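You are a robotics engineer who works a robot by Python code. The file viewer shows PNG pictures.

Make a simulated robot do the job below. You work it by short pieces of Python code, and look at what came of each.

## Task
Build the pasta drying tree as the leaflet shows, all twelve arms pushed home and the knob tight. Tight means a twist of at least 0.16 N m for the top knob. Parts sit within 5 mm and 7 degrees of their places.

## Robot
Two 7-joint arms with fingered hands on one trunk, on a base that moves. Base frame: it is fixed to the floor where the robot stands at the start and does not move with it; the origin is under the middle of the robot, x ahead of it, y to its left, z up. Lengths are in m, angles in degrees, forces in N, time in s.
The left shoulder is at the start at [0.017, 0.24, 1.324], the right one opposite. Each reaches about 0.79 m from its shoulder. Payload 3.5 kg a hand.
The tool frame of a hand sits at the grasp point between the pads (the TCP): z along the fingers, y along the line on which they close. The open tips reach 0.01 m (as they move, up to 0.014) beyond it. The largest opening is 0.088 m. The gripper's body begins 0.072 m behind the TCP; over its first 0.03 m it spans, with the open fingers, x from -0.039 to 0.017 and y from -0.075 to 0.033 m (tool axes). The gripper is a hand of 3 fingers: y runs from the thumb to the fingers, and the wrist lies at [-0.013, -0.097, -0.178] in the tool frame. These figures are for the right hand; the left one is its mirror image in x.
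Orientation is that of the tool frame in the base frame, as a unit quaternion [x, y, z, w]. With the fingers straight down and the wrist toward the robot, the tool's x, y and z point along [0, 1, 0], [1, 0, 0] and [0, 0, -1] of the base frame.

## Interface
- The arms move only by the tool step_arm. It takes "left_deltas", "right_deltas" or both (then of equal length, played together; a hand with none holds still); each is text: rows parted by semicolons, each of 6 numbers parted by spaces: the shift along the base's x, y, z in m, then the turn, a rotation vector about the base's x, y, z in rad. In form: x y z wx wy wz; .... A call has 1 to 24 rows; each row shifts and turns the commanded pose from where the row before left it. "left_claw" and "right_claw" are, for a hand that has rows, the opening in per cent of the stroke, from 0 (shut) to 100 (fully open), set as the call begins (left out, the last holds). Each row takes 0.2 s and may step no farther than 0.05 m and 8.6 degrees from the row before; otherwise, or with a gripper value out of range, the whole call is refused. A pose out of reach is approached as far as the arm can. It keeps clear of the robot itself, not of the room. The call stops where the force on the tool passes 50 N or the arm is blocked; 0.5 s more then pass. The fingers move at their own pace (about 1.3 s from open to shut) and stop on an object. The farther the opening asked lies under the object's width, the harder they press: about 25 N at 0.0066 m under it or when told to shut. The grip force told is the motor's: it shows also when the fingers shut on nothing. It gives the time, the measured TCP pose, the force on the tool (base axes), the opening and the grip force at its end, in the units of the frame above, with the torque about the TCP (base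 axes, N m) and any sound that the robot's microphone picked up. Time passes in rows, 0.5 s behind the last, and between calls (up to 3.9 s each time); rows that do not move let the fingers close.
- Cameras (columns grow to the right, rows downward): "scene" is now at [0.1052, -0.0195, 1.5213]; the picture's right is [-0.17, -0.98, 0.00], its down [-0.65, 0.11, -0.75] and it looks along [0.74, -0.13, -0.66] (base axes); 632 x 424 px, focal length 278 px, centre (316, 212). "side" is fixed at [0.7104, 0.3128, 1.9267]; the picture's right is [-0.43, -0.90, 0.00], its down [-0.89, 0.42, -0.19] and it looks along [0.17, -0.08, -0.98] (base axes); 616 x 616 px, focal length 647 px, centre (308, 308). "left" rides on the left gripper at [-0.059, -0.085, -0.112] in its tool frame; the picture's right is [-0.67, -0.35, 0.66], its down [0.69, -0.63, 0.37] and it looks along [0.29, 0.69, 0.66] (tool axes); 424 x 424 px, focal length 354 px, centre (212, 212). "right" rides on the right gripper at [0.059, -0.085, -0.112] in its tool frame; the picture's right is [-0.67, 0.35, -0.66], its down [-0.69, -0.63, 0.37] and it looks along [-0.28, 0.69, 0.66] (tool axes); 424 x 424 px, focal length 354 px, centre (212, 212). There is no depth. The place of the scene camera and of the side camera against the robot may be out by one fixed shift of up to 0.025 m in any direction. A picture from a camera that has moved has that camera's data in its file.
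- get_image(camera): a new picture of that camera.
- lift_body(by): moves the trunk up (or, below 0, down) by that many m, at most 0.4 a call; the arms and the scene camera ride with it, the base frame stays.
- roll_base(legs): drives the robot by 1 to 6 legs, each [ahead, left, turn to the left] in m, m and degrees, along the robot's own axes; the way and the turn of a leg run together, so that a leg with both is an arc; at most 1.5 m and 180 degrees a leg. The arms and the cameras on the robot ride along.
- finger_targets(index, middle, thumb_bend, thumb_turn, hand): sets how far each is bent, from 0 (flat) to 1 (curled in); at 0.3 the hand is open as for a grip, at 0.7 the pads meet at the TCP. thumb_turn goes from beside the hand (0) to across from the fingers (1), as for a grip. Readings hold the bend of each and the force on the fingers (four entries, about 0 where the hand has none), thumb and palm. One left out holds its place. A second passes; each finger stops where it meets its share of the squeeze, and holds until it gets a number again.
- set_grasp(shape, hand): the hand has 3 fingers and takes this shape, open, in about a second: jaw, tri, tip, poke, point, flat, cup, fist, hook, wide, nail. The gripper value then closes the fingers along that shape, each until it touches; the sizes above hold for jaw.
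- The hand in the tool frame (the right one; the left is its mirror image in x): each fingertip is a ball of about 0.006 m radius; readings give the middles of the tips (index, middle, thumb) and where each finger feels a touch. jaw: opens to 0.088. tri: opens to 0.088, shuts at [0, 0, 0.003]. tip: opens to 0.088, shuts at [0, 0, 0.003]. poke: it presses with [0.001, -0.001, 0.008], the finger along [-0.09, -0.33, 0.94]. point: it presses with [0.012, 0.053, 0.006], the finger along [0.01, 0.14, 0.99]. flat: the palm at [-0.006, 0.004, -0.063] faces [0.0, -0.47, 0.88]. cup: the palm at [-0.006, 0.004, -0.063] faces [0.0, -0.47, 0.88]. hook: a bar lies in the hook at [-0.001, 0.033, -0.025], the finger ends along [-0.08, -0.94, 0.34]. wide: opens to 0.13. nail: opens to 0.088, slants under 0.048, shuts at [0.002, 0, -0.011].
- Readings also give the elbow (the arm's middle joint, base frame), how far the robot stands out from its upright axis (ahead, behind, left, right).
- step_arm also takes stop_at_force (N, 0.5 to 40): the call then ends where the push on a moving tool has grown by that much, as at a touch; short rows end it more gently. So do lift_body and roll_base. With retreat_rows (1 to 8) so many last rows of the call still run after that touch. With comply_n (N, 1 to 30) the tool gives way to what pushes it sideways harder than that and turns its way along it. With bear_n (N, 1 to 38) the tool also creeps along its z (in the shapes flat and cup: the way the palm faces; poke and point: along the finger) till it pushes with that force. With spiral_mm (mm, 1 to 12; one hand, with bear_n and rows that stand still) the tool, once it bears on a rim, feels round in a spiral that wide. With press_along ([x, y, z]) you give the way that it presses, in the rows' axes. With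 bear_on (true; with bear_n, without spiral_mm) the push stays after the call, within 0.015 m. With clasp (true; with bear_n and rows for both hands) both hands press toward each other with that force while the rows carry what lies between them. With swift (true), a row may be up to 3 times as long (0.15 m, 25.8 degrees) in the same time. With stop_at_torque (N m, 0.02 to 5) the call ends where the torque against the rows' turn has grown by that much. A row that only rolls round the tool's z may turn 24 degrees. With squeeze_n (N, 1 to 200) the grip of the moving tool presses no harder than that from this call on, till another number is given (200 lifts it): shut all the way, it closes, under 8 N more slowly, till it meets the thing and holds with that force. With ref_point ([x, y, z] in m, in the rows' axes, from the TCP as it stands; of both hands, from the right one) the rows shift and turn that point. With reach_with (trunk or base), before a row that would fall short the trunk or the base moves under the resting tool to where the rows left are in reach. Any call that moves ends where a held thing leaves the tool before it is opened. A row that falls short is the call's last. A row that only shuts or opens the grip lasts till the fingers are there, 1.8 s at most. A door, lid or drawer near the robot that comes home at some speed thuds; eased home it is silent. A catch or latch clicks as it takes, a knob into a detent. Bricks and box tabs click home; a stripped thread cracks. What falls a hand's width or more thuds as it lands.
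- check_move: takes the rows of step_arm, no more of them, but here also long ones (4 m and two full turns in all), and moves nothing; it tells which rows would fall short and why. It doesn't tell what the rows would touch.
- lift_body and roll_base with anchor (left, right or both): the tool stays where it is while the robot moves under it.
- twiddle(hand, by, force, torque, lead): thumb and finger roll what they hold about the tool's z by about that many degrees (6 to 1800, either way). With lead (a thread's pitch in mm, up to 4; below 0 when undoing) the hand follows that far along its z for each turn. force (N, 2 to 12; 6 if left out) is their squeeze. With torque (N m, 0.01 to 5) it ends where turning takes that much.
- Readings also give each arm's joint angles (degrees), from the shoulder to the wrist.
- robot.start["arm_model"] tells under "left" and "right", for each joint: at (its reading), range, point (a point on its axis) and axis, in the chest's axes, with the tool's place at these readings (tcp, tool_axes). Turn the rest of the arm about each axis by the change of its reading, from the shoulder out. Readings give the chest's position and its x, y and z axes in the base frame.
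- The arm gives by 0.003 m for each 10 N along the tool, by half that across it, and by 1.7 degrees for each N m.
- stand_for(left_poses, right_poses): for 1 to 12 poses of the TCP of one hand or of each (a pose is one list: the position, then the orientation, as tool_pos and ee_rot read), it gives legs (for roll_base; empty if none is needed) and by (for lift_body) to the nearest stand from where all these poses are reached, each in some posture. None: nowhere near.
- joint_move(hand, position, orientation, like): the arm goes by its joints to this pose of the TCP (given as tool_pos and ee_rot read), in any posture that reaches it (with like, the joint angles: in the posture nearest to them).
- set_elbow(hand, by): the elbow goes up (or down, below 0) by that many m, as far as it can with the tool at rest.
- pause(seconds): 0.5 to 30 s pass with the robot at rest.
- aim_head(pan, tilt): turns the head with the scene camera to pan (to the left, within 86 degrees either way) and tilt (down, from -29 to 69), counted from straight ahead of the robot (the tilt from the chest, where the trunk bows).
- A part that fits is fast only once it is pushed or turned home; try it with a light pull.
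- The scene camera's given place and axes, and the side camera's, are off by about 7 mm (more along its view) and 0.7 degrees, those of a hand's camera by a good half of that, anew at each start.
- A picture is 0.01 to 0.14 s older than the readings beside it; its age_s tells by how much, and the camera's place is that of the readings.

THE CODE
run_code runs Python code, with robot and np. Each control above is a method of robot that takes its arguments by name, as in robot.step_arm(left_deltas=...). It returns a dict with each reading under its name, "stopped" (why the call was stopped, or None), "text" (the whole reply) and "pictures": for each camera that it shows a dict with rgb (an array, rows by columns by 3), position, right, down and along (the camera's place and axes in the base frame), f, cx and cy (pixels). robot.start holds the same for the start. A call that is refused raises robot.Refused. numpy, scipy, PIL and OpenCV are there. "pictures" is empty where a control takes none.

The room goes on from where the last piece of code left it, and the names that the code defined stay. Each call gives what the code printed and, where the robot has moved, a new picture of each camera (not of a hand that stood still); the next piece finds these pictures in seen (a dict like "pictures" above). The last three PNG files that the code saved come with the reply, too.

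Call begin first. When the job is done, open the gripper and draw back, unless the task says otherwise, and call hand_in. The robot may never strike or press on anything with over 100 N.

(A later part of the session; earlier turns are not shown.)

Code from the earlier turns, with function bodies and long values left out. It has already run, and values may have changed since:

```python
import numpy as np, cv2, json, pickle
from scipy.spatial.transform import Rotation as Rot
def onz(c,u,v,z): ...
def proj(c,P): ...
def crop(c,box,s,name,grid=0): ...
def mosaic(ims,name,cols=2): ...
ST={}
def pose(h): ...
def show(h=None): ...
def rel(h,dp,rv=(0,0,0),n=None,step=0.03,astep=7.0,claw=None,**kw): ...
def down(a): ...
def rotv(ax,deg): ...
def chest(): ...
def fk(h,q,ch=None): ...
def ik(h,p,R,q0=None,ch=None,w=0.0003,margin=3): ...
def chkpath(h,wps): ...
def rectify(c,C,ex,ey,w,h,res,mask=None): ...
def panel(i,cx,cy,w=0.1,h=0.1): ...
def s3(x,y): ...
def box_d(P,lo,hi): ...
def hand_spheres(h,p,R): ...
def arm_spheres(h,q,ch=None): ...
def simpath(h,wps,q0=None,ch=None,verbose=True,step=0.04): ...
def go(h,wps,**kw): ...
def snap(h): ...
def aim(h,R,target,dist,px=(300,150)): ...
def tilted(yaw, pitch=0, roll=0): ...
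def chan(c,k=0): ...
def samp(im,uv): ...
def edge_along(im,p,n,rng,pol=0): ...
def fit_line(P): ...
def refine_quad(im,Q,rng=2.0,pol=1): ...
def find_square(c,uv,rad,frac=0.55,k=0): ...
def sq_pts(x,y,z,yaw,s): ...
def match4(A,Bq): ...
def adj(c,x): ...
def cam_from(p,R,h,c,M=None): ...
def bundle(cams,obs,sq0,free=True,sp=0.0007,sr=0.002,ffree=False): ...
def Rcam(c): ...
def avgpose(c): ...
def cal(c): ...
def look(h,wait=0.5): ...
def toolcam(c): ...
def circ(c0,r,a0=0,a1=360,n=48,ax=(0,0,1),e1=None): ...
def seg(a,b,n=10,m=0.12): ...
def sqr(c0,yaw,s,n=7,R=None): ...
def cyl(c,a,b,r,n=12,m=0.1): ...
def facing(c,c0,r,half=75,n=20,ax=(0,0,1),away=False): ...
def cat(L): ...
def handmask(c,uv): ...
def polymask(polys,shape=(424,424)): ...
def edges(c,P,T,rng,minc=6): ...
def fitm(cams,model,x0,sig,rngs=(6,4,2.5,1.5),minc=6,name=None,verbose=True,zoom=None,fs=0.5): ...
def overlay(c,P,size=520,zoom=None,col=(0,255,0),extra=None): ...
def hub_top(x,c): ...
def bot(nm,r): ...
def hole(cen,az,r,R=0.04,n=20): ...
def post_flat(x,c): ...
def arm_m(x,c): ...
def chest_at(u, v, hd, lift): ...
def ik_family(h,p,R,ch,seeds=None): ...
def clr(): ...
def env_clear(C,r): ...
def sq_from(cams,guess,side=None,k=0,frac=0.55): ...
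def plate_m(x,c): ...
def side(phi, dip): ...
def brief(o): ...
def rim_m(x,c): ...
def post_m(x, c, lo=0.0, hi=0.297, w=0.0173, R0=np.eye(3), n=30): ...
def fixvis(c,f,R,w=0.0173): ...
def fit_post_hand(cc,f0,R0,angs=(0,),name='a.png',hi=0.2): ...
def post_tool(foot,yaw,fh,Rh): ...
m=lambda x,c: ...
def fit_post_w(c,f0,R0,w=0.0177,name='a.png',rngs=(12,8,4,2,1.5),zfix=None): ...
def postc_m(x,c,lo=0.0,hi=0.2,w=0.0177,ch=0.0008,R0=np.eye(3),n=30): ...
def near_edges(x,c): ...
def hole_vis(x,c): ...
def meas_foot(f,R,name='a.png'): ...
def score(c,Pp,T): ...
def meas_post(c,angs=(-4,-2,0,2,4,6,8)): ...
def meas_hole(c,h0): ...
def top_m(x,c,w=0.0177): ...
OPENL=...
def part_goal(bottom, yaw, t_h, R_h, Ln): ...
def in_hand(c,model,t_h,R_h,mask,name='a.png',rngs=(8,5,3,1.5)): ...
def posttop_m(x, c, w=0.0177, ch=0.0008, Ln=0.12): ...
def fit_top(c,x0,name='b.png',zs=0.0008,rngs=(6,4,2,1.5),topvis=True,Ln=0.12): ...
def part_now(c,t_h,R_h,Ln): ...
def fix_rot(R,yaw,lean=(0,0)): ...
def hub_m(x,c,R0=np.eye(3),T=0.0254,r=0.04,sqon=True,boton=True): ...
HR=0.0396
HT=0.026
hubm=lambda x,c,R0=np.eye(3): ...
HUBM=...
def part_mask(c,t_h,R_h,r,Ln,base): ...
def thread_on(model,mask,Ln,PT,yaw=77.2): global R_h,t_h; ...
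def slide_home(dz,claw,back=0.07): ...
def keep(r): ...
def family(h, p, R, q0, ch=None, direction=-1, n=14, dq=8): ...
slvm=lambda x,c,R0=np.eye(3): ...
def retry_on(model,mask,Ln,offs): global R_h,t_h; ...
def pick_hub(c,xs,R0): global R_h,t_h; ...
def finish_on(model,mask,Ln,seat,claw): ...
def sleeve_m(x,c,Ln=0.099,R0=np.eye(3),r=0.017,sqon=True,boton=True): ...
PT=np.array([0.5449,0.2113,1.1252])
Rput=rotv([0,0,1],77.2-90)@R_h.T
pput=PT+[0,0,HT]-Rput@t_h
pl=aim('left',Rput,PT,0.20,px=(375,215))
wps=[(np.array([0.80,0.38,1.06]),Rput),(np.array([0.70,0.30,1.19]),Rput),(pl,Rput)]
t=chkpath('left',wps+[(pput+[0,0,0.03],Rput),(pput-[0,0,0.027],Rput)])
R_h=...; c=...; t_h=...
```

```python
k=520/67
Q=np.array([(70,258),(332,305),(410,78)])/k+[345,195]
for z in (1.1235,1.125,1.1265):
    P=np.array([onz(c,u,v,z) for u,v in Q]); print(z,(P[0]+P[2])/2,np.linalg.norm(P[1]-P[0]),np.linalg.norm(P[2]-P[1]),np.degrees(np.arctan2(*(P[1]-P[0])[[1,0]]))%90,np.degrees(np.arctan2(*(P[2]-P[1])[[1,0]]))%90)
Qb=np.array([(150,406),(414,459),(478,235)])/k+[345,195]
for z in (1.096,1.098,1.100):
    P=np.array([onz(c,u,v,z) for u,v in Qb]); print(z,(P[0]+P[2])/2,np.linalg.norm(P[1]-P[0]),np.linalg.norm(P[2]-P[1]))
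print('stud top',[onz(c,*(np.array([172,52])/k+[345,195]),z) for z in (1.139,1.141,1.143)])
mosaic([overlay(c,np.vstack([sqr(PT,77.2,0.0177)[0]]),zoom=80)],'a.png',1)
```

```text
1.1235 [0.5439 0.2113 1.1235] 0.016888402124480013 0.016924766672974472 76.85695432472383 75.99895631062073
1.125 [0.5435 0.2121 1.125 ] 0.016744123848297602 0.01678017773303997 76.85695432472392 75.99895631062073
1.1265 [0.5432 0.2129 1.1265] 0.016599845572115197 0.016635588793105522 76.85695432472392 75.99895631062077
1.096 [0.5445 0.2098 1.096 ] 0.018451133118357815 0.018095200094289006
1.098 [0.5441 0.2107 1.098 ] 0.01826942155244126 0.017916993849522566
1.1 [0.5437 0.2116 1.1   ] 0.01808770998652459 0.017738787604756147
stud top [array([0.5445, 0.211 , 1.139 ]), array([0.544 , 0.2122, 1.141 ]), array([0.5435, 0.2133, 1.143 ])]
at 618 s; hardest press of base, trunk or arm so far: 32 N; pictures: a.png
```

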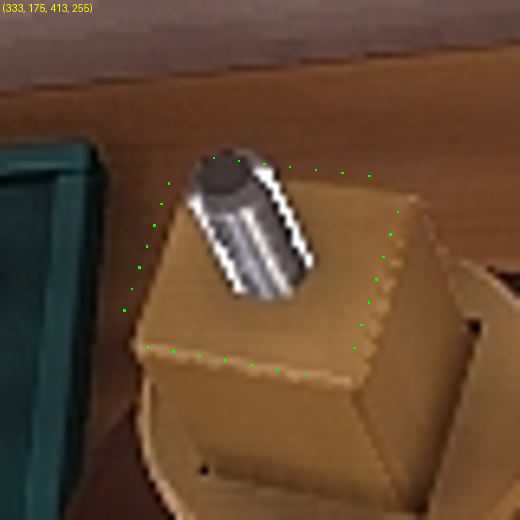

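```python
PT=np.array([0.5436,0.2120,1.125])
ok=finish_on(hubm,HUBM,HT,1.098,100); print(ok)
c=look('left')
```

```text
fit [-0.0012  0.0023 -0.008   0.0001 -0.0003  0.0002] sd [0.0001 0.0002 0.0002 0.0045 0.0066 0.0111] n 62 med|r| 0.13 inl 0.97
fit [-0.0009  0.0024 -0.0079  0.0004 -0.0056  0.0071] sd [0.0001 0.0002 0.0003 0.0053 0.008  0.012 ] n 61 med|r| 0.17 inl 0.98
bottom [0.5447 0.2117 1.1291] axis [0.0028 0.0036 1.    ] off [-0.0011  0.0003 -0.0041]
left p [0.5413 0.2145 1.1283] y [ 0.674 -0.739  0.008] z [-0.097 -0.1   -0.99 ] F [-0.1 -0.2 -0.4] T [-0.03 -0.01  0.03] open 0.0725 grip 25.1 q [50.0, 49.5, -28.1, 66.0, 63.7, -121.9, 137.9]
fit [-0.0007  0.0025 -0.0079  0.0004 -0.0013 -0.0023] sd [0.0001 0.0001 0.0002 0.0048 0.0074 0.0121] n 61 med|r| 0.15 inl 0.98
bottom [0.5439 0.2133 1.1103] axis [ 0.0033 -0.0006  1.    ] rv [-0.0339 -0.1873 -0.5229] [0.1, 0.37, -0.77]
every row is in reach
left fingertips at the last pose, as now bent (base frame): [[0.873, 0.126, 1.109], [0.88, 0.139, 1.106], [0.801, 0.172, 1.108]]
   [0.542 0.214 1.116] [  49.   49.  -29.   65.   62. -119.  137.] err 0.000 0.0 {'counter': 0.284, 'wall': 0.196, 'shelf': 0.107, 'leaf': 0.118, 'tray': 0.259, 'post': -0.016} elbow [0.73 0.49 1.26]
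STOPPED: stopped in row 6 (left hand): the force on the tool changed by as much as was asked; the commanded pose now li
left p [0.5411 0.2141 1.117 ] y [ 0.674 -0.739  0.01 ] z [-0.097 -0.102 -0.99 ] F [ 0.3 -0.2  0.7] T [-0.05 -0.   -0.02] open 0.0721 grip 24.7 q [49.4, 49.0, -28.7, 65.2, 62.3, -119.8, 137.4]
went down 0.011300000000000088 of 0.012266376475459584
left p [0.5486 0.2211 1.1852] y [ 0.674 -0.739  0.008] z [-0.097 -0.1   -0.99 ] F [0.3 0.9 0. ] T [ 0.01  0.01 -0.01] open 0.0796 grip 0.1 q [51.6, 51.3, -22.6, 71.5, 71.1, -135.1, 142.1]
True
at 638 s; hardest press of base, trunk or arm so far: 32 N; pictures: scene, left, side, a.png
```

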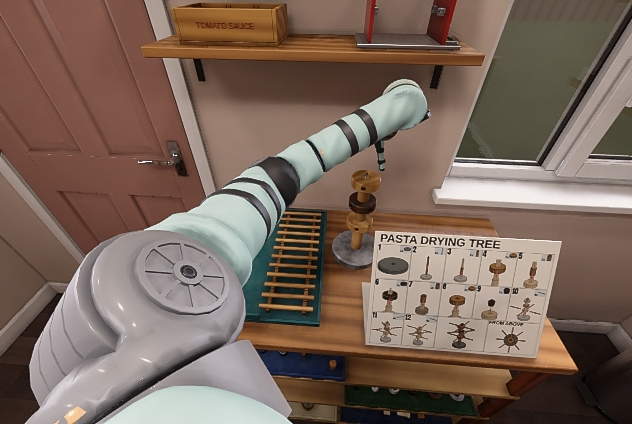

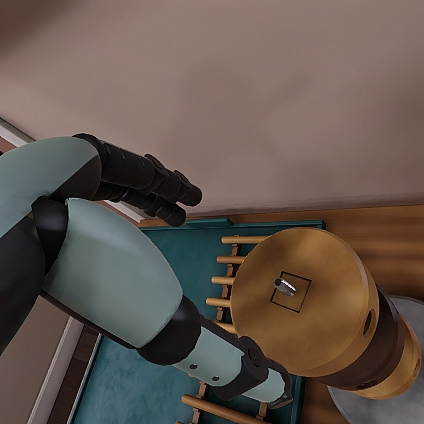

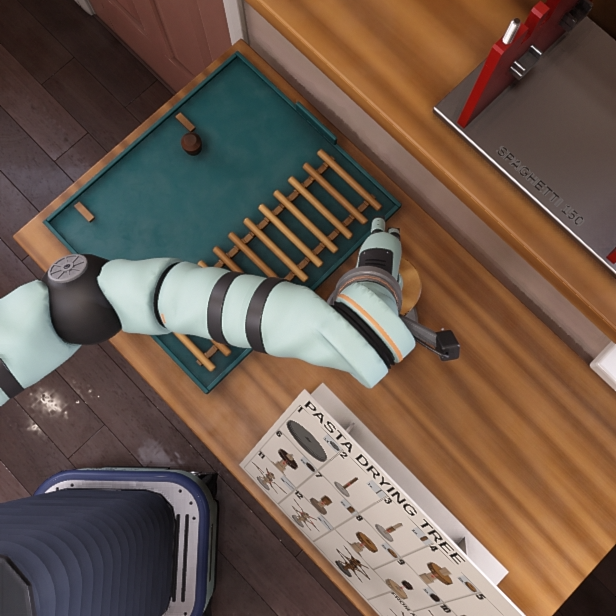

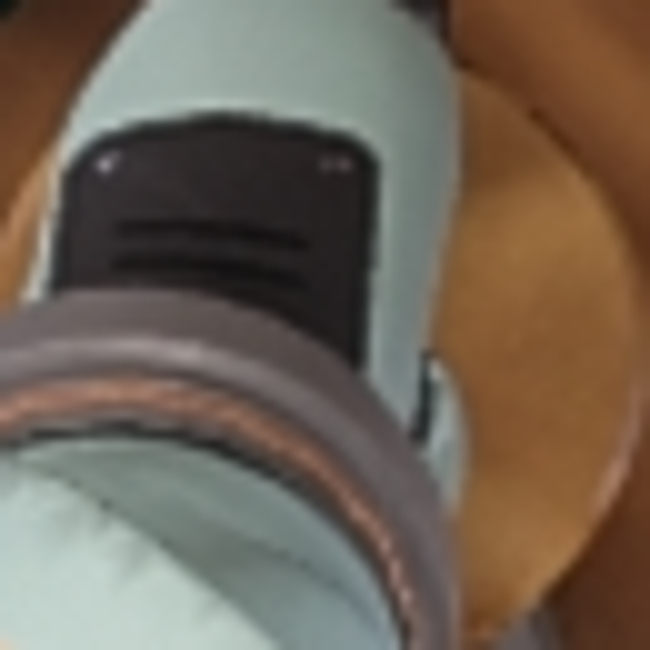

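```python
c['mask']=OPENL
R77=rotv([0,0,1],77.2)
xh=fitm([c],lambda x,c: hub_m(x,c,R0=R77,r=HR,T=HT,sqon=False),np.r_[PT,0,0,0],[.004,.004,.003,.02,.02,.0001],rngs=(8,5,3,1.5),name='a.png')
crop(c,(255,255,325,325),8,'b.png',grid=10)
KN=np.array([0.985,0.213,0.85])
for yaw in (-90,-70,-45,-20):
    R=down(yaw)
    for p in (KN,KN+[0,0,0.1]):
        q,e,ea=ik('left',p,R,[0,50,0,70,60,-100,140]); print(yaw,p,q.round(0),'%.3f %.1f'%(e,ea))
    for p in (PT+[0,0,0.05],PT+[0,0,0.018]):
        q,e,ea=ik('left',p,R); print(yaw,p,q.round(0),'%.3f %.1f'%(e,ea),env_clear(*arm_spheres('left',q)))
```

```text
fit [0.5436 0.2105 1.1252 0.0146 0.016  0.    ] sd [0.0002 0.0003 0.0004 0.0173 0.0147 0.0001] n 48 med|r| 0.11 inl 0.94
-90 [0.985 0.213 0.85 ] [ 13.  51.  19.  11.  79. -23. -33.] 0.014 7.6
-90 [0.985 0.213 0.95 ] [ -1.  59.  20.  39.  77. -47.   0.] 0.000 0.1
-90 [0.5436 0.212  1.175 ] [  47.   58.  -23.   74.   67. -103.   86.] 0.000 0.0 {'counter': 0.343, 'wall': 0.18, 'shelf': 0.071, 'leaf': 0.142, 'tray': 0.323, 'post': 0.029}
-90 [0.5436 0.212  1.143 ] [ 45.  58. -25.  74.  65. -98.  86.] 0.000 0.0 {'counter': 0.311, 'wall': 0.18, 'shelf': 0.085, 'leaf': 0.123, 'tray': 0.292, 'post': -0.003}
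-70 [0.985 0.213 0.85 ] [ 15.  53.  -7.  11.  64. -19.  20.] 0.010 4.7
-70 [0.985 0.213 0.95 ] [ -4.  65.   1.  47.  63. -45.  48.] 0.000 0.1
-70 [0.5436 0.212  1.175 ] [  52.   54.  -26.   69.   67. -118.  110.] 0.000 0.0 {'counter': 0.343, 'wall': 0.182, 'shelf': 0.07, 'leaf': 0.142, 'tray': 0.319, 'post': 0.029}
-70 [0.5436 0.212  1.143 ] [  50.   53.  -28.   68.   64. -113.  109.] 0.000 0.0 {'counter': 0.311, 'wall': 0.182, 'shelf': 0.084, 'leaf': 0.124, 'tray': 0.288, 'post': -0.003}
-45 [0.985 0.213 0.85 ] [ 19.  52. -17.  11.  41. -30.  75.] 0.011 5.2
-45 [0.985 0.213 0.95 ] [  3.  65.  -5.  46.  53. -61.  85.] 0.000 0.0
-45 [0.5436 0.212  1.175 ] [  60.   46.  -27.   54.   68. -134.  136.] 0.000 0.0 {'counter': 0.343, 'wall': 0.192, 'shelf': 0.053, 'leaf': 0.151, 'tray': 0.315, 'post': 0.029}
-45 [0.5436 0.212  1.143 ] [  58.   46.  -29.   53.   66. -128.  135.] 0.000 0.0 {'counter': 0.311, 'wall': 0.192, 'shelf': 0.069, 'leaf': 0.133, 'tray': 0.284, 'post': -0.003}
-20 [0.985 0.213 0.85 ] [ 22.  52. -22.  11.  40. -43. 105.] 0.018 10.2
-20 [0.985 0.213 0.95 ] [ 19.  61.  -9.  29.  49. -75. 106.] 0.000 0.1
-20 [0.5436 0.212  1.175 ] [  76.   37.  -31.   19.   62. -131.  148.] 0.000 0.2 {'counter': 0.343, 'wall': 0.191, 'shelf': 0.025, 'leaf': 0.164, 'tray': 0.313, 'post': 0.029}
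-20 [0.5436 0.212  1.143 ] [  74.   35.  -33.   16.   60. -123.  146.] 0.000 0.4 {'counter': 0.311, 'wall': 0.192, 'shelf': 0.046, 'leaf': 0.148, 'tray': 0.282, 'post': -0.003}
at 638 s; hardest press of base, trunk or arm so far: 32 N; pictures: a.png, b.png
```

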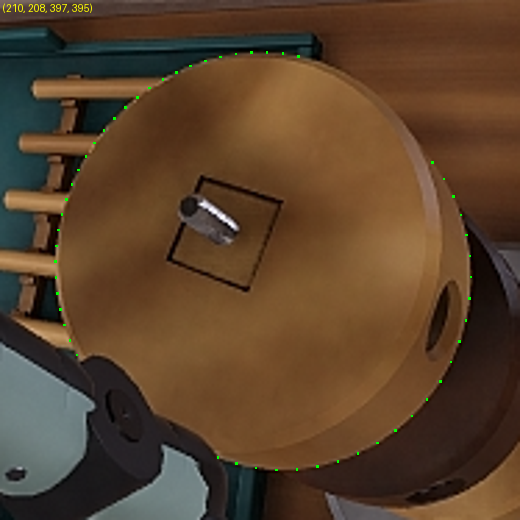

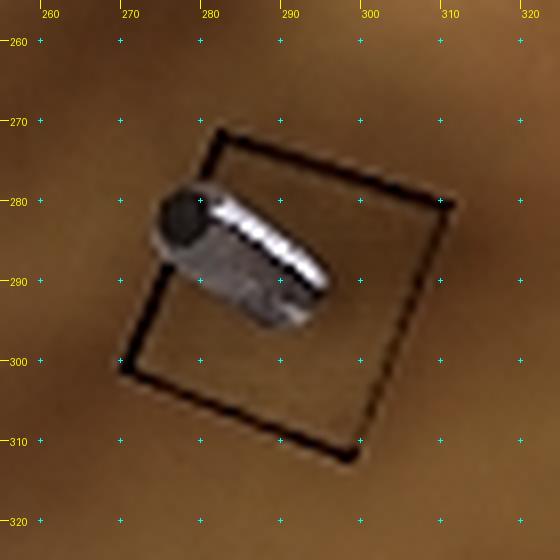

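```python
for z in (1.137,1.139,1.141,1.143): print(onz(c,277.7,282.2,z))
Q=np.array([(282.3,271.2),(311.7,280.3),(299,312.8),(270,301.3)]); P=np.array([onz(c,u,v,1.125) for u,v in Q]); print(P.mean(0),[np.linalg.norm(P[i]-P[i-1]).round(4) for i in range(4)])
for (u,v,hd,l) in [(0.5992,0.962,-135.2,-0.1),(0.62,0.90,-110,-0.1),(0.65,0.86,-95,-0.1),(0.65,0.86,-95,0.0)]:
    ch=chest_at(u,v,hd,l); print(u,v,hd,l,ch[0])
    for yaw in (-110,-90,-70):
        R=down(yaw)
        for p in (KN,PT+[0,0,0.018]):
            q,e,ea=ik('left',p,R,[20,50,0,70,60,-90,80],ch); print('   ',yaw,p,q.round(0),'%.3f %.1f'%(e,ea),min(env_clear(*arm_spheres('left',q,ch))[k] for k in('shelf','leaf','wall')))
```

```text
[0.5455 0.2097 1.137 ]
[0.5444 0.2103 1.139 ]
[0.5433 0.2109 1.141 ]
[0.5422 0.2115 1.143 ]
[0.5434 0.2106 1.125 ] [np.float64(0.0183), np.float64(0.0184), np.float64(0.0184), np.float64(0.0183)]
0.5992 0.962 -135.2 -0.1 [0.6009 0.9636 1.2032]
    -110 [0.985 0.213 0.85 ] [  1.  60.  44.  38.  87. -69. -27.] 0.000 0.1 0.183
    -110 [0.5436 0.212  1.143 ] [  54.   61.   -3.   78.   82. -118.   65.] 0.000 0.0 0.077
    -90 [0.985 0.213 0.85 ] [ -8.  59.  34.  53.  75. -58.   8.] 0.000 0.1 0.181
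    -90 [0.5436 0.212  1.143 ] [  57.   57.   -5.   78.   76. -132.   89.] 0.000 0.0 0.085
    -70 [0.985 0.213 0.85 ] [-11.  62.  25.  60.  61. -59.  47.] 0.000 0.0 0.183
    -70 [0.5436 0.212  1.143 ] [  63.   39.   13.   74.   51. -149.  100.] 0.000 0.0 0.084
0.62 0.9 -110 -0.1 [0.6208 0.9022 1.2032]
    -110 [0.985 0.213 0.85 ] [ 26.  50.   9.  56.  77. -69.  -8.] 0.000 0.1 0.183
    -110 [0.5436 0.212  1.143 ] [  79.   25.  -16.   62.   65. -113.   60.] 0.000 0.0 0.077
    -90 [0.985 0.213 0.85 ] [ 23.  54.  -1.  65.  63. -63.  27.] 0.000 0.0 0.181
    -90 [0.5436 0.212  1.143 ] [  81.   21.  -16.   59.   57. -122.   82.] 0.000 0.0 0.085
    -70 [0.985 0.213 0.85 ] [ 24.  53.  -6.  69.  50. -71.  59.] 0.000 0.0 0.183
    -70 [0.5436 0.212  1.143 ] [  85.   15.  -13.   50.   48. -130.  101.] 0.000 0.0 0.084
0.65 0.86 -95 -0.1 [0.6502 0.8623 1.2032]
    -110 [0.985 0.213 0.85 ] [ 40.  38.  -8.  58.  70. -69.  -1.] 0.000 0.0 0.183
    -110 [0.5436 0.212  1.143 ] [ 94.   3. -20.  39.  56. -98.  52.] 0.000 0.1 0.077
    -90 [0.985 0.213 0.85 ] [ 39.  41. -15.  66.  55. -68.  32.] 0.000 0.0 0.181
    -90 [0.5436 0.212  1.143 ] [  99.   -1.  -21.   31.   48. -102.   73.] 0.000 0.1 0.085
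    -70 [0.985 0.213 0.85 ] [ 40.  38. -18.  68.  43. -77.  62.] 0.000 0.0 0.183
    -70 [0.5436 0.212  1.143 ] [109.  -6. -23.  12.  43. -98.  89.] 0.002 2.6 0.093
0.65 0.86 -95 0.0 [0.6521 0.8839 1.304 ]
    -110 [0.985 0.213 0.85 ] [ 51.  26.  -3.  12.  69. -41. -42.] 0.004 3.0 0.188
    -110 [0.5436 0.212  1.143 ] [ 85.  -2. -23.  27.  48. -77.  42.] 0.000 0.1 0.077
    -90 [0.985 0.213 0.85 ] [ 46.  28. -18.  26.  53. -39.   5.] 0.000 0.1 0.181
    -90 [0.5436 0.212  1.143 ] [ 92.  -7. -25.  14.  39. -77.  64.] 0.001 0.8 0.088
    -70 [0.985 0.213 0.85 ] [ 45.  27. -26.  31.  34. -46.  49.] 0.000 0.0 0.184
    -70 [0.5436 0.212  1.143 ] [ 94.  -9. -36.  11.  43. -82.  88.] 0.005 5.5 0.102
at 638 s; hardest press of base, trunk or arm so far: 32 N; pictures: none, as the robot has not moved
```

```python
STUD=np.array([0.5434,0.2106,1.1408])
R=down(-90)
r=go('left',[(np.array([0.66,0.27,1.20]),down(-70)),(np.array([0.82,0.30,1.12]),R)]); show('left')
r=keep(robot.lift_body(by=-0.15)); show()
r=keep(robot.set_grasp(shape='tip',hand='left')); print({k:v for k,v in ST.items() if k.startswith('left') and 'tip' in k})
KT=np.array([0.985,0.213,0.85])
pl=aim('left',R,KT,0.17,px=(300,240)); print(pl)
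r=go('left',[(np.array([0.93,0.26,0.97]),R),(pl,R)]); show('left')
K1=look('left'); crop(K1,(220,160,380,320),4,'a.png',grid=20)
```

```text
left p [0.8218 0.3013 1.1208] y [-0.003 -1.     0.003] z [ 0.004 -0.003 -1.   ] F [ 0.3 -0.1 -0.2] T [-0.02 -0.    0.  ] open 0.0796 grip 0.2 q [-21.3, 63.4, 31.1, 106.8, 71.6, -90.7, 67.9]
left p [0.8216 0.3005 0.9719] y [-0.001 -1.     0.005] z [ 0.003 -0.005 -1.   ] F [-0.2 -0.2  0.4] T [-0.04  0.01 -0.01] open 0.0796 grip 0.0 q [-31.3, 68.4, 36.8, 109.9, 73.6, -81.7, 70.0]
right p [0.088  0.7264 1.1411] y [-0.301 -0.304  0.904] z [-0.645 -0.634 -0.427] F [-0.1  0.3  0.1] T [ 0.01  0.01 -0.01] open 0.0877 grip 0.1 q [18.8, -5.1, 2.0, 131.6, 7.6, -49.6, 10.9]
base [   0.5992    0.9619 -135.2   ] trunk [-0.278, 0.177] t 645.5
{'left_fingertips': [[0.0003, 0.0489, 0.0018], [0.0081, -0.0025, -0.0357], [0.0, -0.0498, 0.0013]]}
[1.0156 0.2181 0.88  ]
left p [1.0185 0.2198 0.8784] y [-0.005 -1.    -0.003] z [-0.004  0.003 -1.   ] F [-0.3  0.3  0.4] T [-0.01 -0.01  0.01] open 0.0819 grip 0.0 q [-14.1, 63.4, 36.0, 53.5, 83.2, -59.6, 6.4]
at 650 s; hardest press of base, trunk or arm so far: 32 N; pictures: scene, right, left, side, a.png
```

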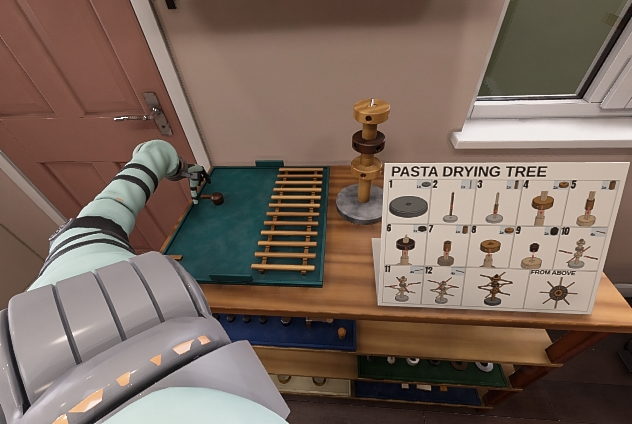

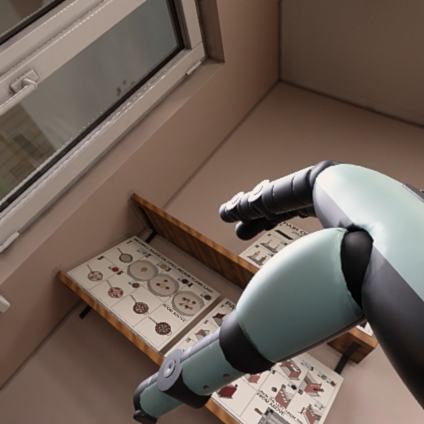

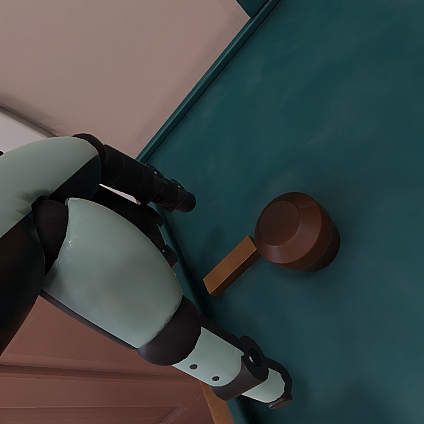

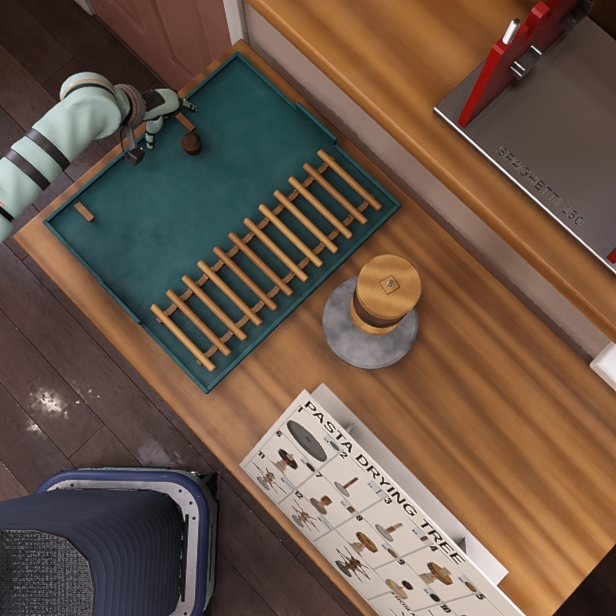

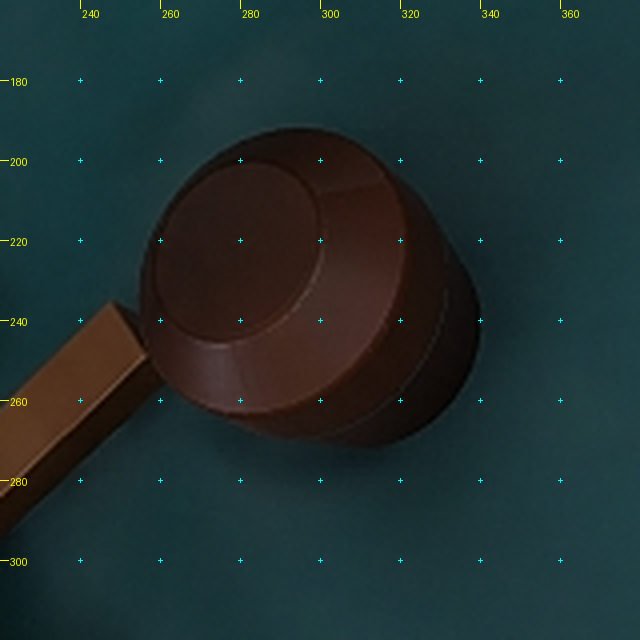

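```python
p0=pose('left')[0]
r=go('left',[(np.array([0.985,0.215,0.91]),R)]); K2=look('left')
R3=tilted(-90,0,0)
p3=np.array([0.975,0.30,0.90]); 
r=go('left',[(p3,R3)]); K3=look('left')
mosaic([K1,K2,K3],'a.png',3)
for K in (K1,K2,K3): print(K['position'],proj(K,np.array([0.985,0.213,0.855])))
```

```text
[0.9591 0.3067 0.9895] [293.7617 227.6474]
[0.924  0.3014 1.0198] [281.5682 299.194 ]
[0.9155 0.3869 1.0115] [203.5697 205.1065]
at 656 s; hardest press of base, trunk or arm so far: 32 N; pictures: scene, left, side, a.png
```

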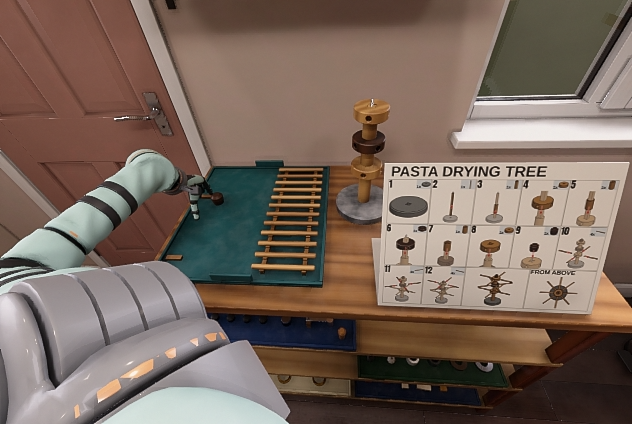

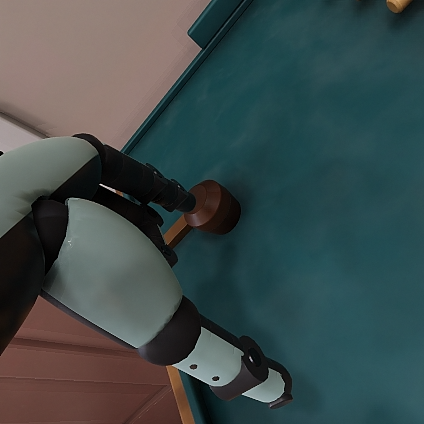

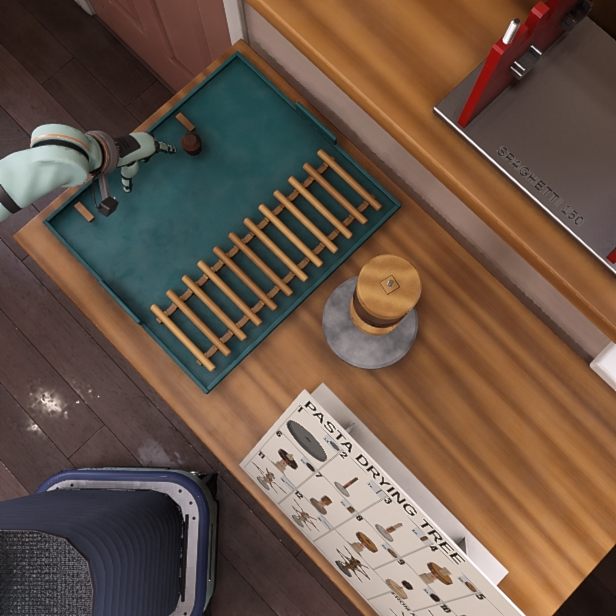

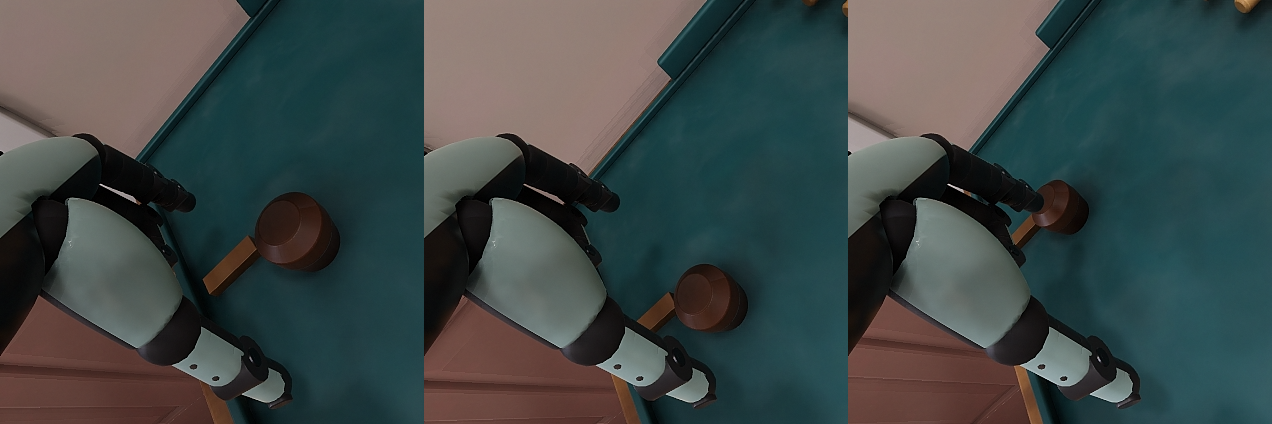

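```python
TIPL=polymask([[(0,145),(85,128),(200,190),(200,215),(168,215),(182,262),(205,310),(262,340),(297,375),(297,410),(235,405),(140,368),(45,300),(0,365)]])
def knob_m(x,c):
    u,v,z1,r1,z2,r2,z3,r3,z4,r4=x
    return cat([facing(c,[u,v,z1],r1,100,20),facing(c,[u,v,z2],r2,80,24),facing(c,[u,v,z2],r2,30,8,away=True),facing(c,[u,v,z3],r3,60,16),facing(c,[u,v,z4],r4,55,20)])
for K in (K1,K2,K3): K['mask']=TIPL
xk=fitm([K1,K2,K3],knob_m,[0.985,0.213,0.863,0.0095,0.855,0.016,0.843,0.016,0.829,0.014],[.003,.003,.003,.002,.003,.002,.003,.002,.003,.002],rngs=(4,3,2,1.5),minc=4,name='a.png')
```

```text
fit [0.9878 0.208  0.8588 0.011  0.8528 0.0178 0.8424 0.0183 0.8272 0.0155] sd [0.0001 0.0002 0.0003 0.0001 0.0003 0.0001 0.0004 0.0002 0.0005 0.0002] n 248 med|r| 0.44 inl 0.71
at 656 s; hardest press of base, trunk or arm so far: 32 N; pictures: a.png
```

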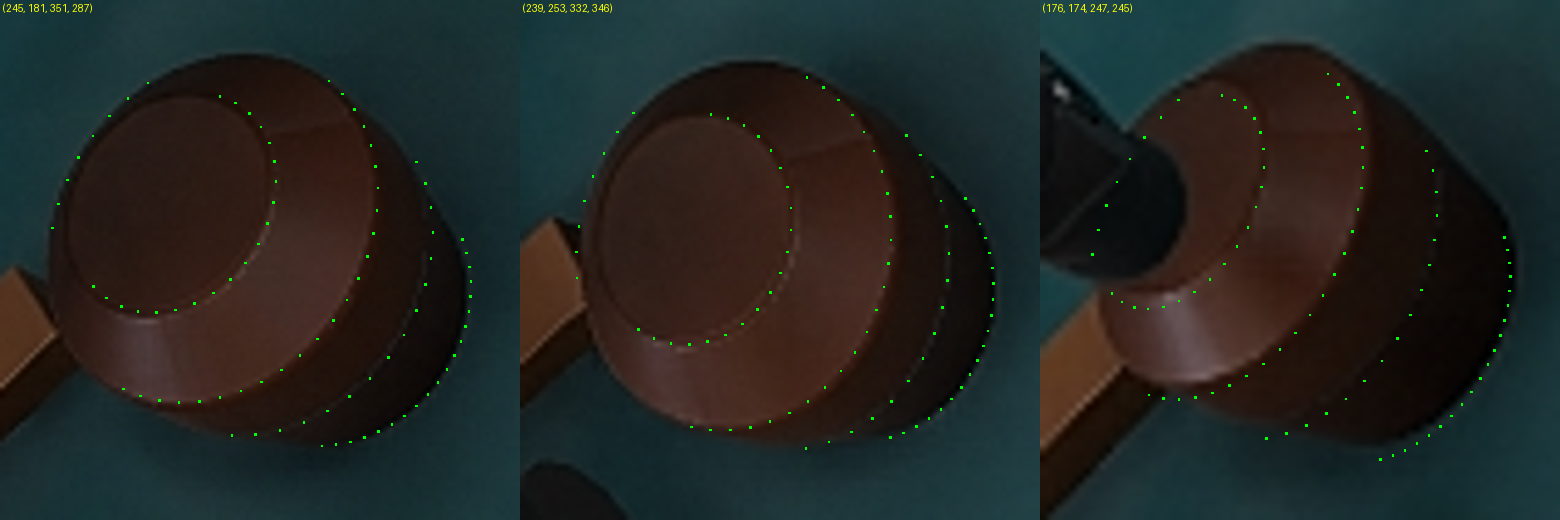

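```python
XK=[]
for K in (K1,K2):
    XK.append(fitm([K],knob_m,[0.9868,0.2095,0.8605,0.0108,0.8545,0.0175,0.844,0.0175,0.829,0.015],[.003,.003,.002,.002,.002,.002,.002,.002,.0001,.002],rngs=(4,3,2,1.5),minc=4,name=None))
r=go('left',[(np.array([0.987,0.212,0.91]),R),(np.array([0.987,0.210,0.885]),R)]); K4=look('left'); K4['mask']=TIPL
XK.append(fitm([K4],knob_m,XK[-1],[.003,.003,.002,.002,.002,.002,.002,.002,.0001,.002],rngs=(4,3,2,1.5),minc=4,name='a.png'))
print(K4['tp'])
```

```text
fit [0.9878 0.2096 0.8612 0.011  0.855  0.0174 0.844  0.0176 0.829  0.0149] sd [0.0001 0.0004 0.0006 0.0002 0.0005 0.0001 0.0007 0.0003 0.0001 0.0003] n 87 med|r| 0.09 inl 0.89
fit [0.9867 0.2095 0.8609 0.0107 0.8549 0.0175 0.8441 0.0176 0.829  0.0148] sd [0.0002 0.0003 0.0007 0.0002 0.0006 0.0001 0.0009 0.0003 0.0001 0.0003] n 88 med|r| 0.17 inl 0.90
fit [0.9865 0.2099 0.8605 0.0106 0.8547 0.0174 0.8441 0.0176 0.829  0.0148] sd [0.0002 0.0003 0.0006 0.0002 0.0005 0.0001 0.0008 0.0004 0.0001 0.0003] n 87 med|r| 0.14 inl 0.89
[0.9886 0.21   0.8834]
at 660 s; hardest press of base, trunk or arm so far: 32 N; pictures: scene, left, side, a.png
```

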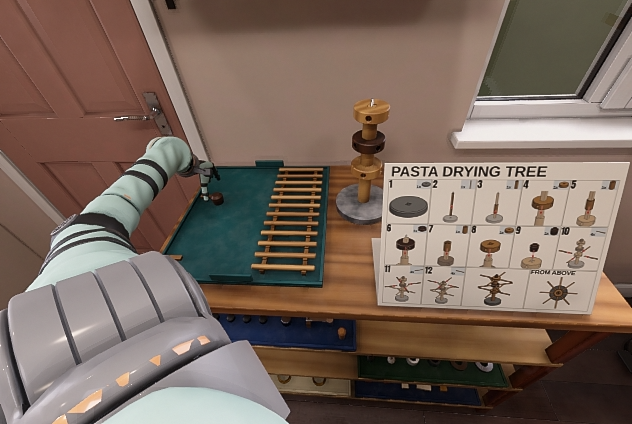

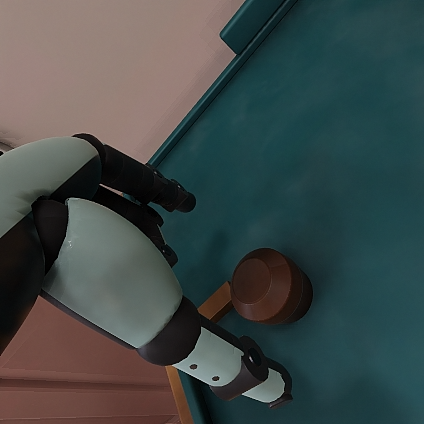

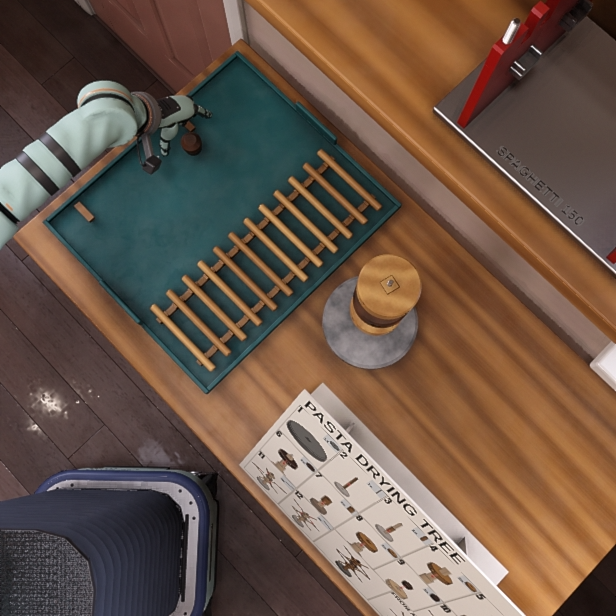

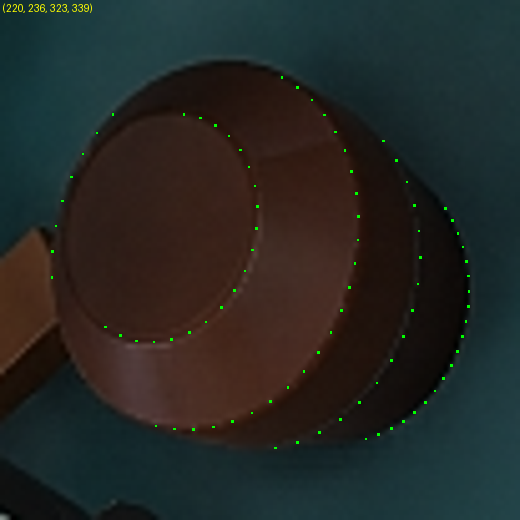

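```python
KS=dict(H=0.0317,r1=0.0107,d2=0.006,r2=0.0175,d3=0.0167,r4=0.0148)
def knobm(x,c,R0=np.eye(3)):
    # x[:3] = top centre
    R=Rot.from_rotvec(x[3:6]).as_matrix()@R0; t=np.asarray(x[:3]); z=R[:,2]
    return cat([facing(c,t,KS['r1'],110,22,z),facing(c,t-z*KS['d2'],KS['r2'],85,24,z),facing(c,t-z*KS['d2'],KS['r2'],75,16,z,away=True),facing(c,t-z*KS['d3'],KS['r2'],55,12,z),facing(c,t-z*KS['H'],KS['r4'],55,20,z)])
xk=XK[-1]
r=rel('left',np.array([xk[0],xk[1],0.868])-K4['tp'],n=4,claw=70)
c=look('left'); c['mask']=TIPL
r=rel('left',np.array([xk[0],xk[1],0.8525])-c['tp'],n=5,stop_at_force=2.5); show('left')
r=rel('left',[0,0,0],n=8,claw=0,squeeze_n=7); show('left'); print(ST['left_finger forces'],ST['left_fingertips'],ST.get('left_touch'))
c=look('left',0)
```

```text
left p [0.9869 0.2093 0.8525] y [ 0.003 -1.     0.   ] z [ 0.002 -0.    -1.   ] F [ 0.  -0.2  0.2] T [ 0.04  0.02 -0.02] open 0.0607 grip 0.0 q [-10.4, 62.0, 29.7, 54.4, 77.9, -55.5, 10.9]
left p [0.9869 0.2093 0.8527] y [ 0.003 -1.     0.003] z [ 0.004 -0.003 -1.   ] F [-0.2  0.5  0.5] T [ 0.02  0.   -0.01] open 0.0295 grip 7.2 q [-10.5, 62.0, 29.7, 54.4, 77.9, -55.4, 11.0]
[7.1, 0.0, 0.0, 0.0, 6.9, 0.1] [[-0.0004, 0.0199, 0.0038], [0.0074, -0.0015, -0.0492], [-0.0003, -0.0231, 0.0029]] [[-0.0002, 0.0161, 0.0046], None, [0.0008, -0.018, 0.0026]]
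at 668 s; hardest press of base, trunk or arm so far: 32 N; pictures: scene, left, side
```

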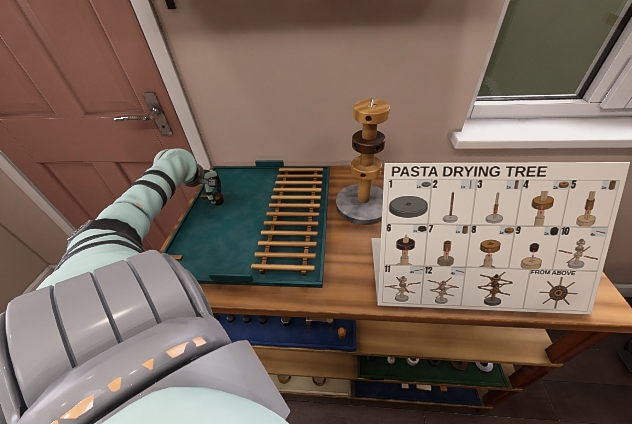

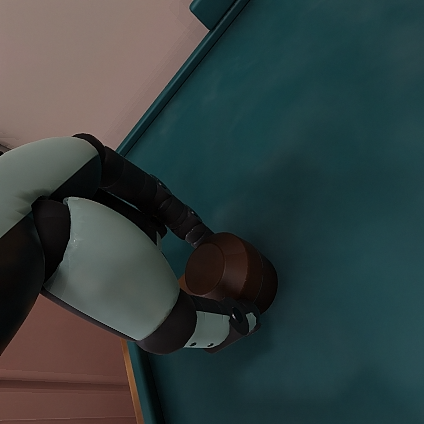

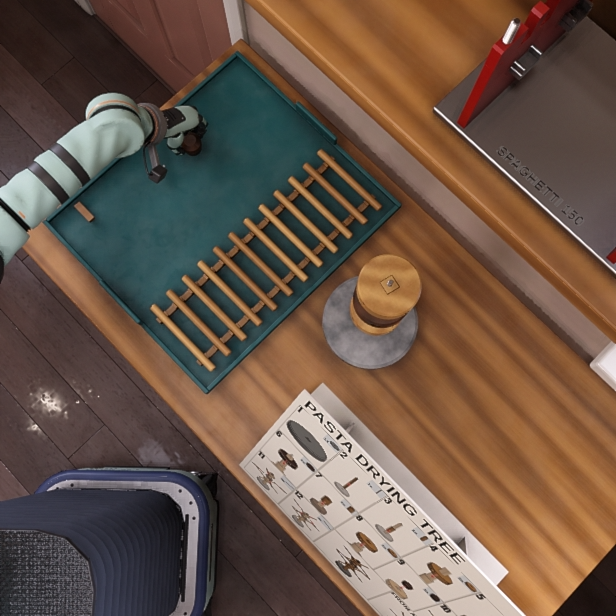

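```python
KNM=polymask([[(0,145),(85,128),(165,178),(215,232),(190,250),(178,290),(232,298),(262,304),(262,330),(215,358),(150,358),(45,300),(0,365)]])
t_h=c['tR'].T@(np.array([xk[0],xk[1],0.829+KS['H']])-c['tp']); R_h=c['tR'].T.copy(); print(t_h)
r=rel('left',[0,0,0.016],n=4); r=rel('left',[0,0,0.06],n=4); show('left')
c=look('left'); t_h,R_h=in_hand(c,knobm,t_h,R_h,KNM,rngs=(5,3,2,1.5)); print(part_now(c,t_h,R_h,KS['H']))
```

```text
[-0.0002  0.     -0.0087]
left p [0.9852 0.2093 0.9282] y [ 0.003 -1.     0.003] z [ 0.004 -0.003 -1.   ] F [ 0.1  0.3 -1.2] T [-0.   -0.01 -0.03] open 0.0298 grip 6.7 q [-18.0, 68.1, 35.7, 63.0, 83.0, -64.2, 20.0]
fit [ 0.0002 -0.0012 -0.0085  0.0089 -0.0015  0.    ] sd [0.0002 0.0004 0.0006 0.0061 0.0054 0.05  ] n 66 med|r| 0.24 inl 0.88
(array([0.9859, 0.2109, 0.9044]), array([[ 1.    ,  0.0001,  0.0012],
       [-0.0001,  1.    , -0.0083],
       [-0.0012,  0.0083,  1.    ]]))
at 670 s; hardest press of base, trunk or arm so far: 32 N; pictures: scene, left, side, a.png
```

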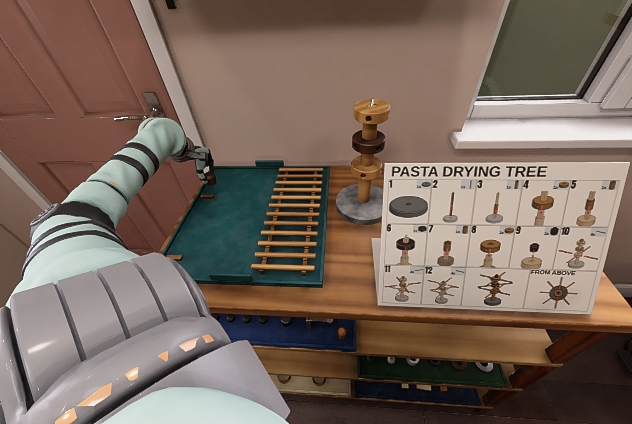

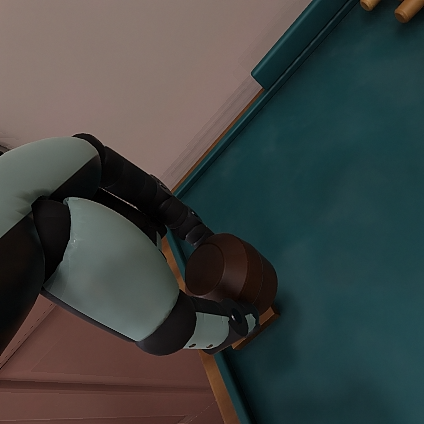

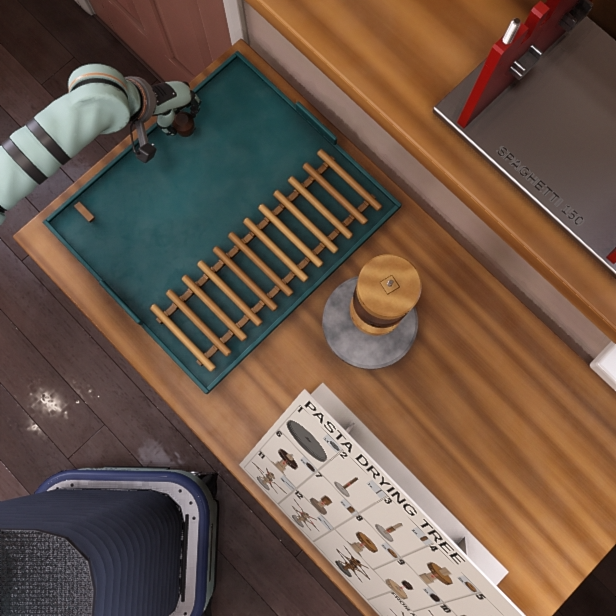

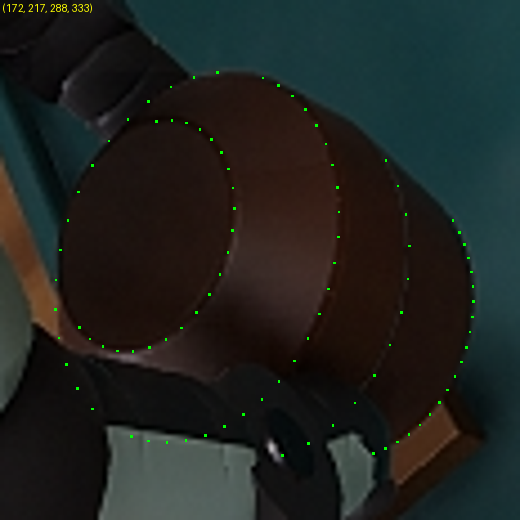

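```python
r=go('left',[(np.array([0.86,0.27,1.02]),R)])
r=keep(robot.lift_body(by=0.13,anchor='left')); show('left')
pk=STUD+[0.035,0.0,0.045]
wps=[(np.array([0.70,0.24,1.19]),R),(pk,R)]
simpath('left',wps+[(STUD+[0,0,0.005],R)])
r=go('left',wps); show('left')
c=look('left'); t_h,R_h=in_hand(c,knobm,t_h,R_h,KNM,rngs=(5,3,2,1.5)); print(part_now(c,t_h,R_h,KS['H']))
c['mask']=part_mask(c,t_h,R_h,0.02,KS['H'],KNM)
xh=fitm([c],lambda x,c: hub_m(x,c,R0=R77,r=HR,T=HT,sqon=True),np.r_[0.5434,0.2106,1.125,0,0,0],[.004,.004,.001,.02,.02,.03],rngs=(8,5,3,1.5),name='b.png')
```

```text
STOPPED: stopped in row 6 (left hand): the held thing left the tool; the commanded pose is now the measured one
NOTE: heard: thud
left p [0.8855 0.2578 1.0011] y [ 0.005 -1.     0.005] z [ 0.005 -0.005 -1.   ] F [-0.9  1.2  0.1] T [ 0.02 -0.02  0.01] open 0.0001 grip 7.1 q [-20.2, 61.8, 22.0, 84.8, 63.7, -63.9, 47.9]
   [0.7  0.24 1.19] [  16.   78.    2.   94.   82. -102.   82.] err 0.000 0.0 {'counter': 0.203, 'wall': 0.208, 'shelf': 0.093, 'leaf': 0.215, 'tray': 0.169, 'post': 0.109} elbow [0.92 0.52 1.28]
   [0.578 0.211 1.186] [  44.   62.  -16.   78.   71. -109.   85.] err 0.000 0.0 {'counter': 0.354, 'wall': 0.179, 'shelf': 0.067, 'leaf': 0.157, 'tray': 0.322, 'post': 0.04} elbow [0.8  0.48 1.26]
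   [0.543 0.211 1.146] [  46.   56.  -20.   74.   65. -104.   85.] err 0.000 0.0 {'counter': 0.314, 'wall': 0.179, 'shelf': 0.082, 'leaf': 0.125, 'tray': 0.295, 'post': -0.0} elbow [0.77 0.48 1.25]
left p [0.5785 0.2114 1.187 ] y [-0.003 -1.     0.004] z [-0.001 -0.004 -1.   ] F [ 0.6 -1.   1.5] T [-0.   -0.01  0.02] open 0.0001 grip 7.2 q [44.4, 63.9, -17.7, 79.6, 73.4, -107.9, 85.7]
fit [-0.0003 -0.0004 -0.0085 -0.0172 -0.0305 -0.0004] sd [0.0003 0.0005 0.0006 0.0104 0.0123 0.05  ] n 39 med|r| 0.84 inl 0.46
(array([0.5761, 0.2115, 1.164 ]), array([[ 0.9994,  0.005 ,  0.0353],
       [-0.0054,  0.9999,  0.0108],
       [-0.0352, -0.011 ,  0.9993]]))
fit [ 0.5425  0.2096  1.1242  0.0258 -0.0124  0.006 ] sd [0.0001 0.0001 0.0003 0.0045 0.008  0.013 ] n 67 med|r| 0.17 inl 0.90
at 679 s; hardest press of base, trunk or arm so far: 32 N; pictures: scene, right, left, side, a.png, b.png
```

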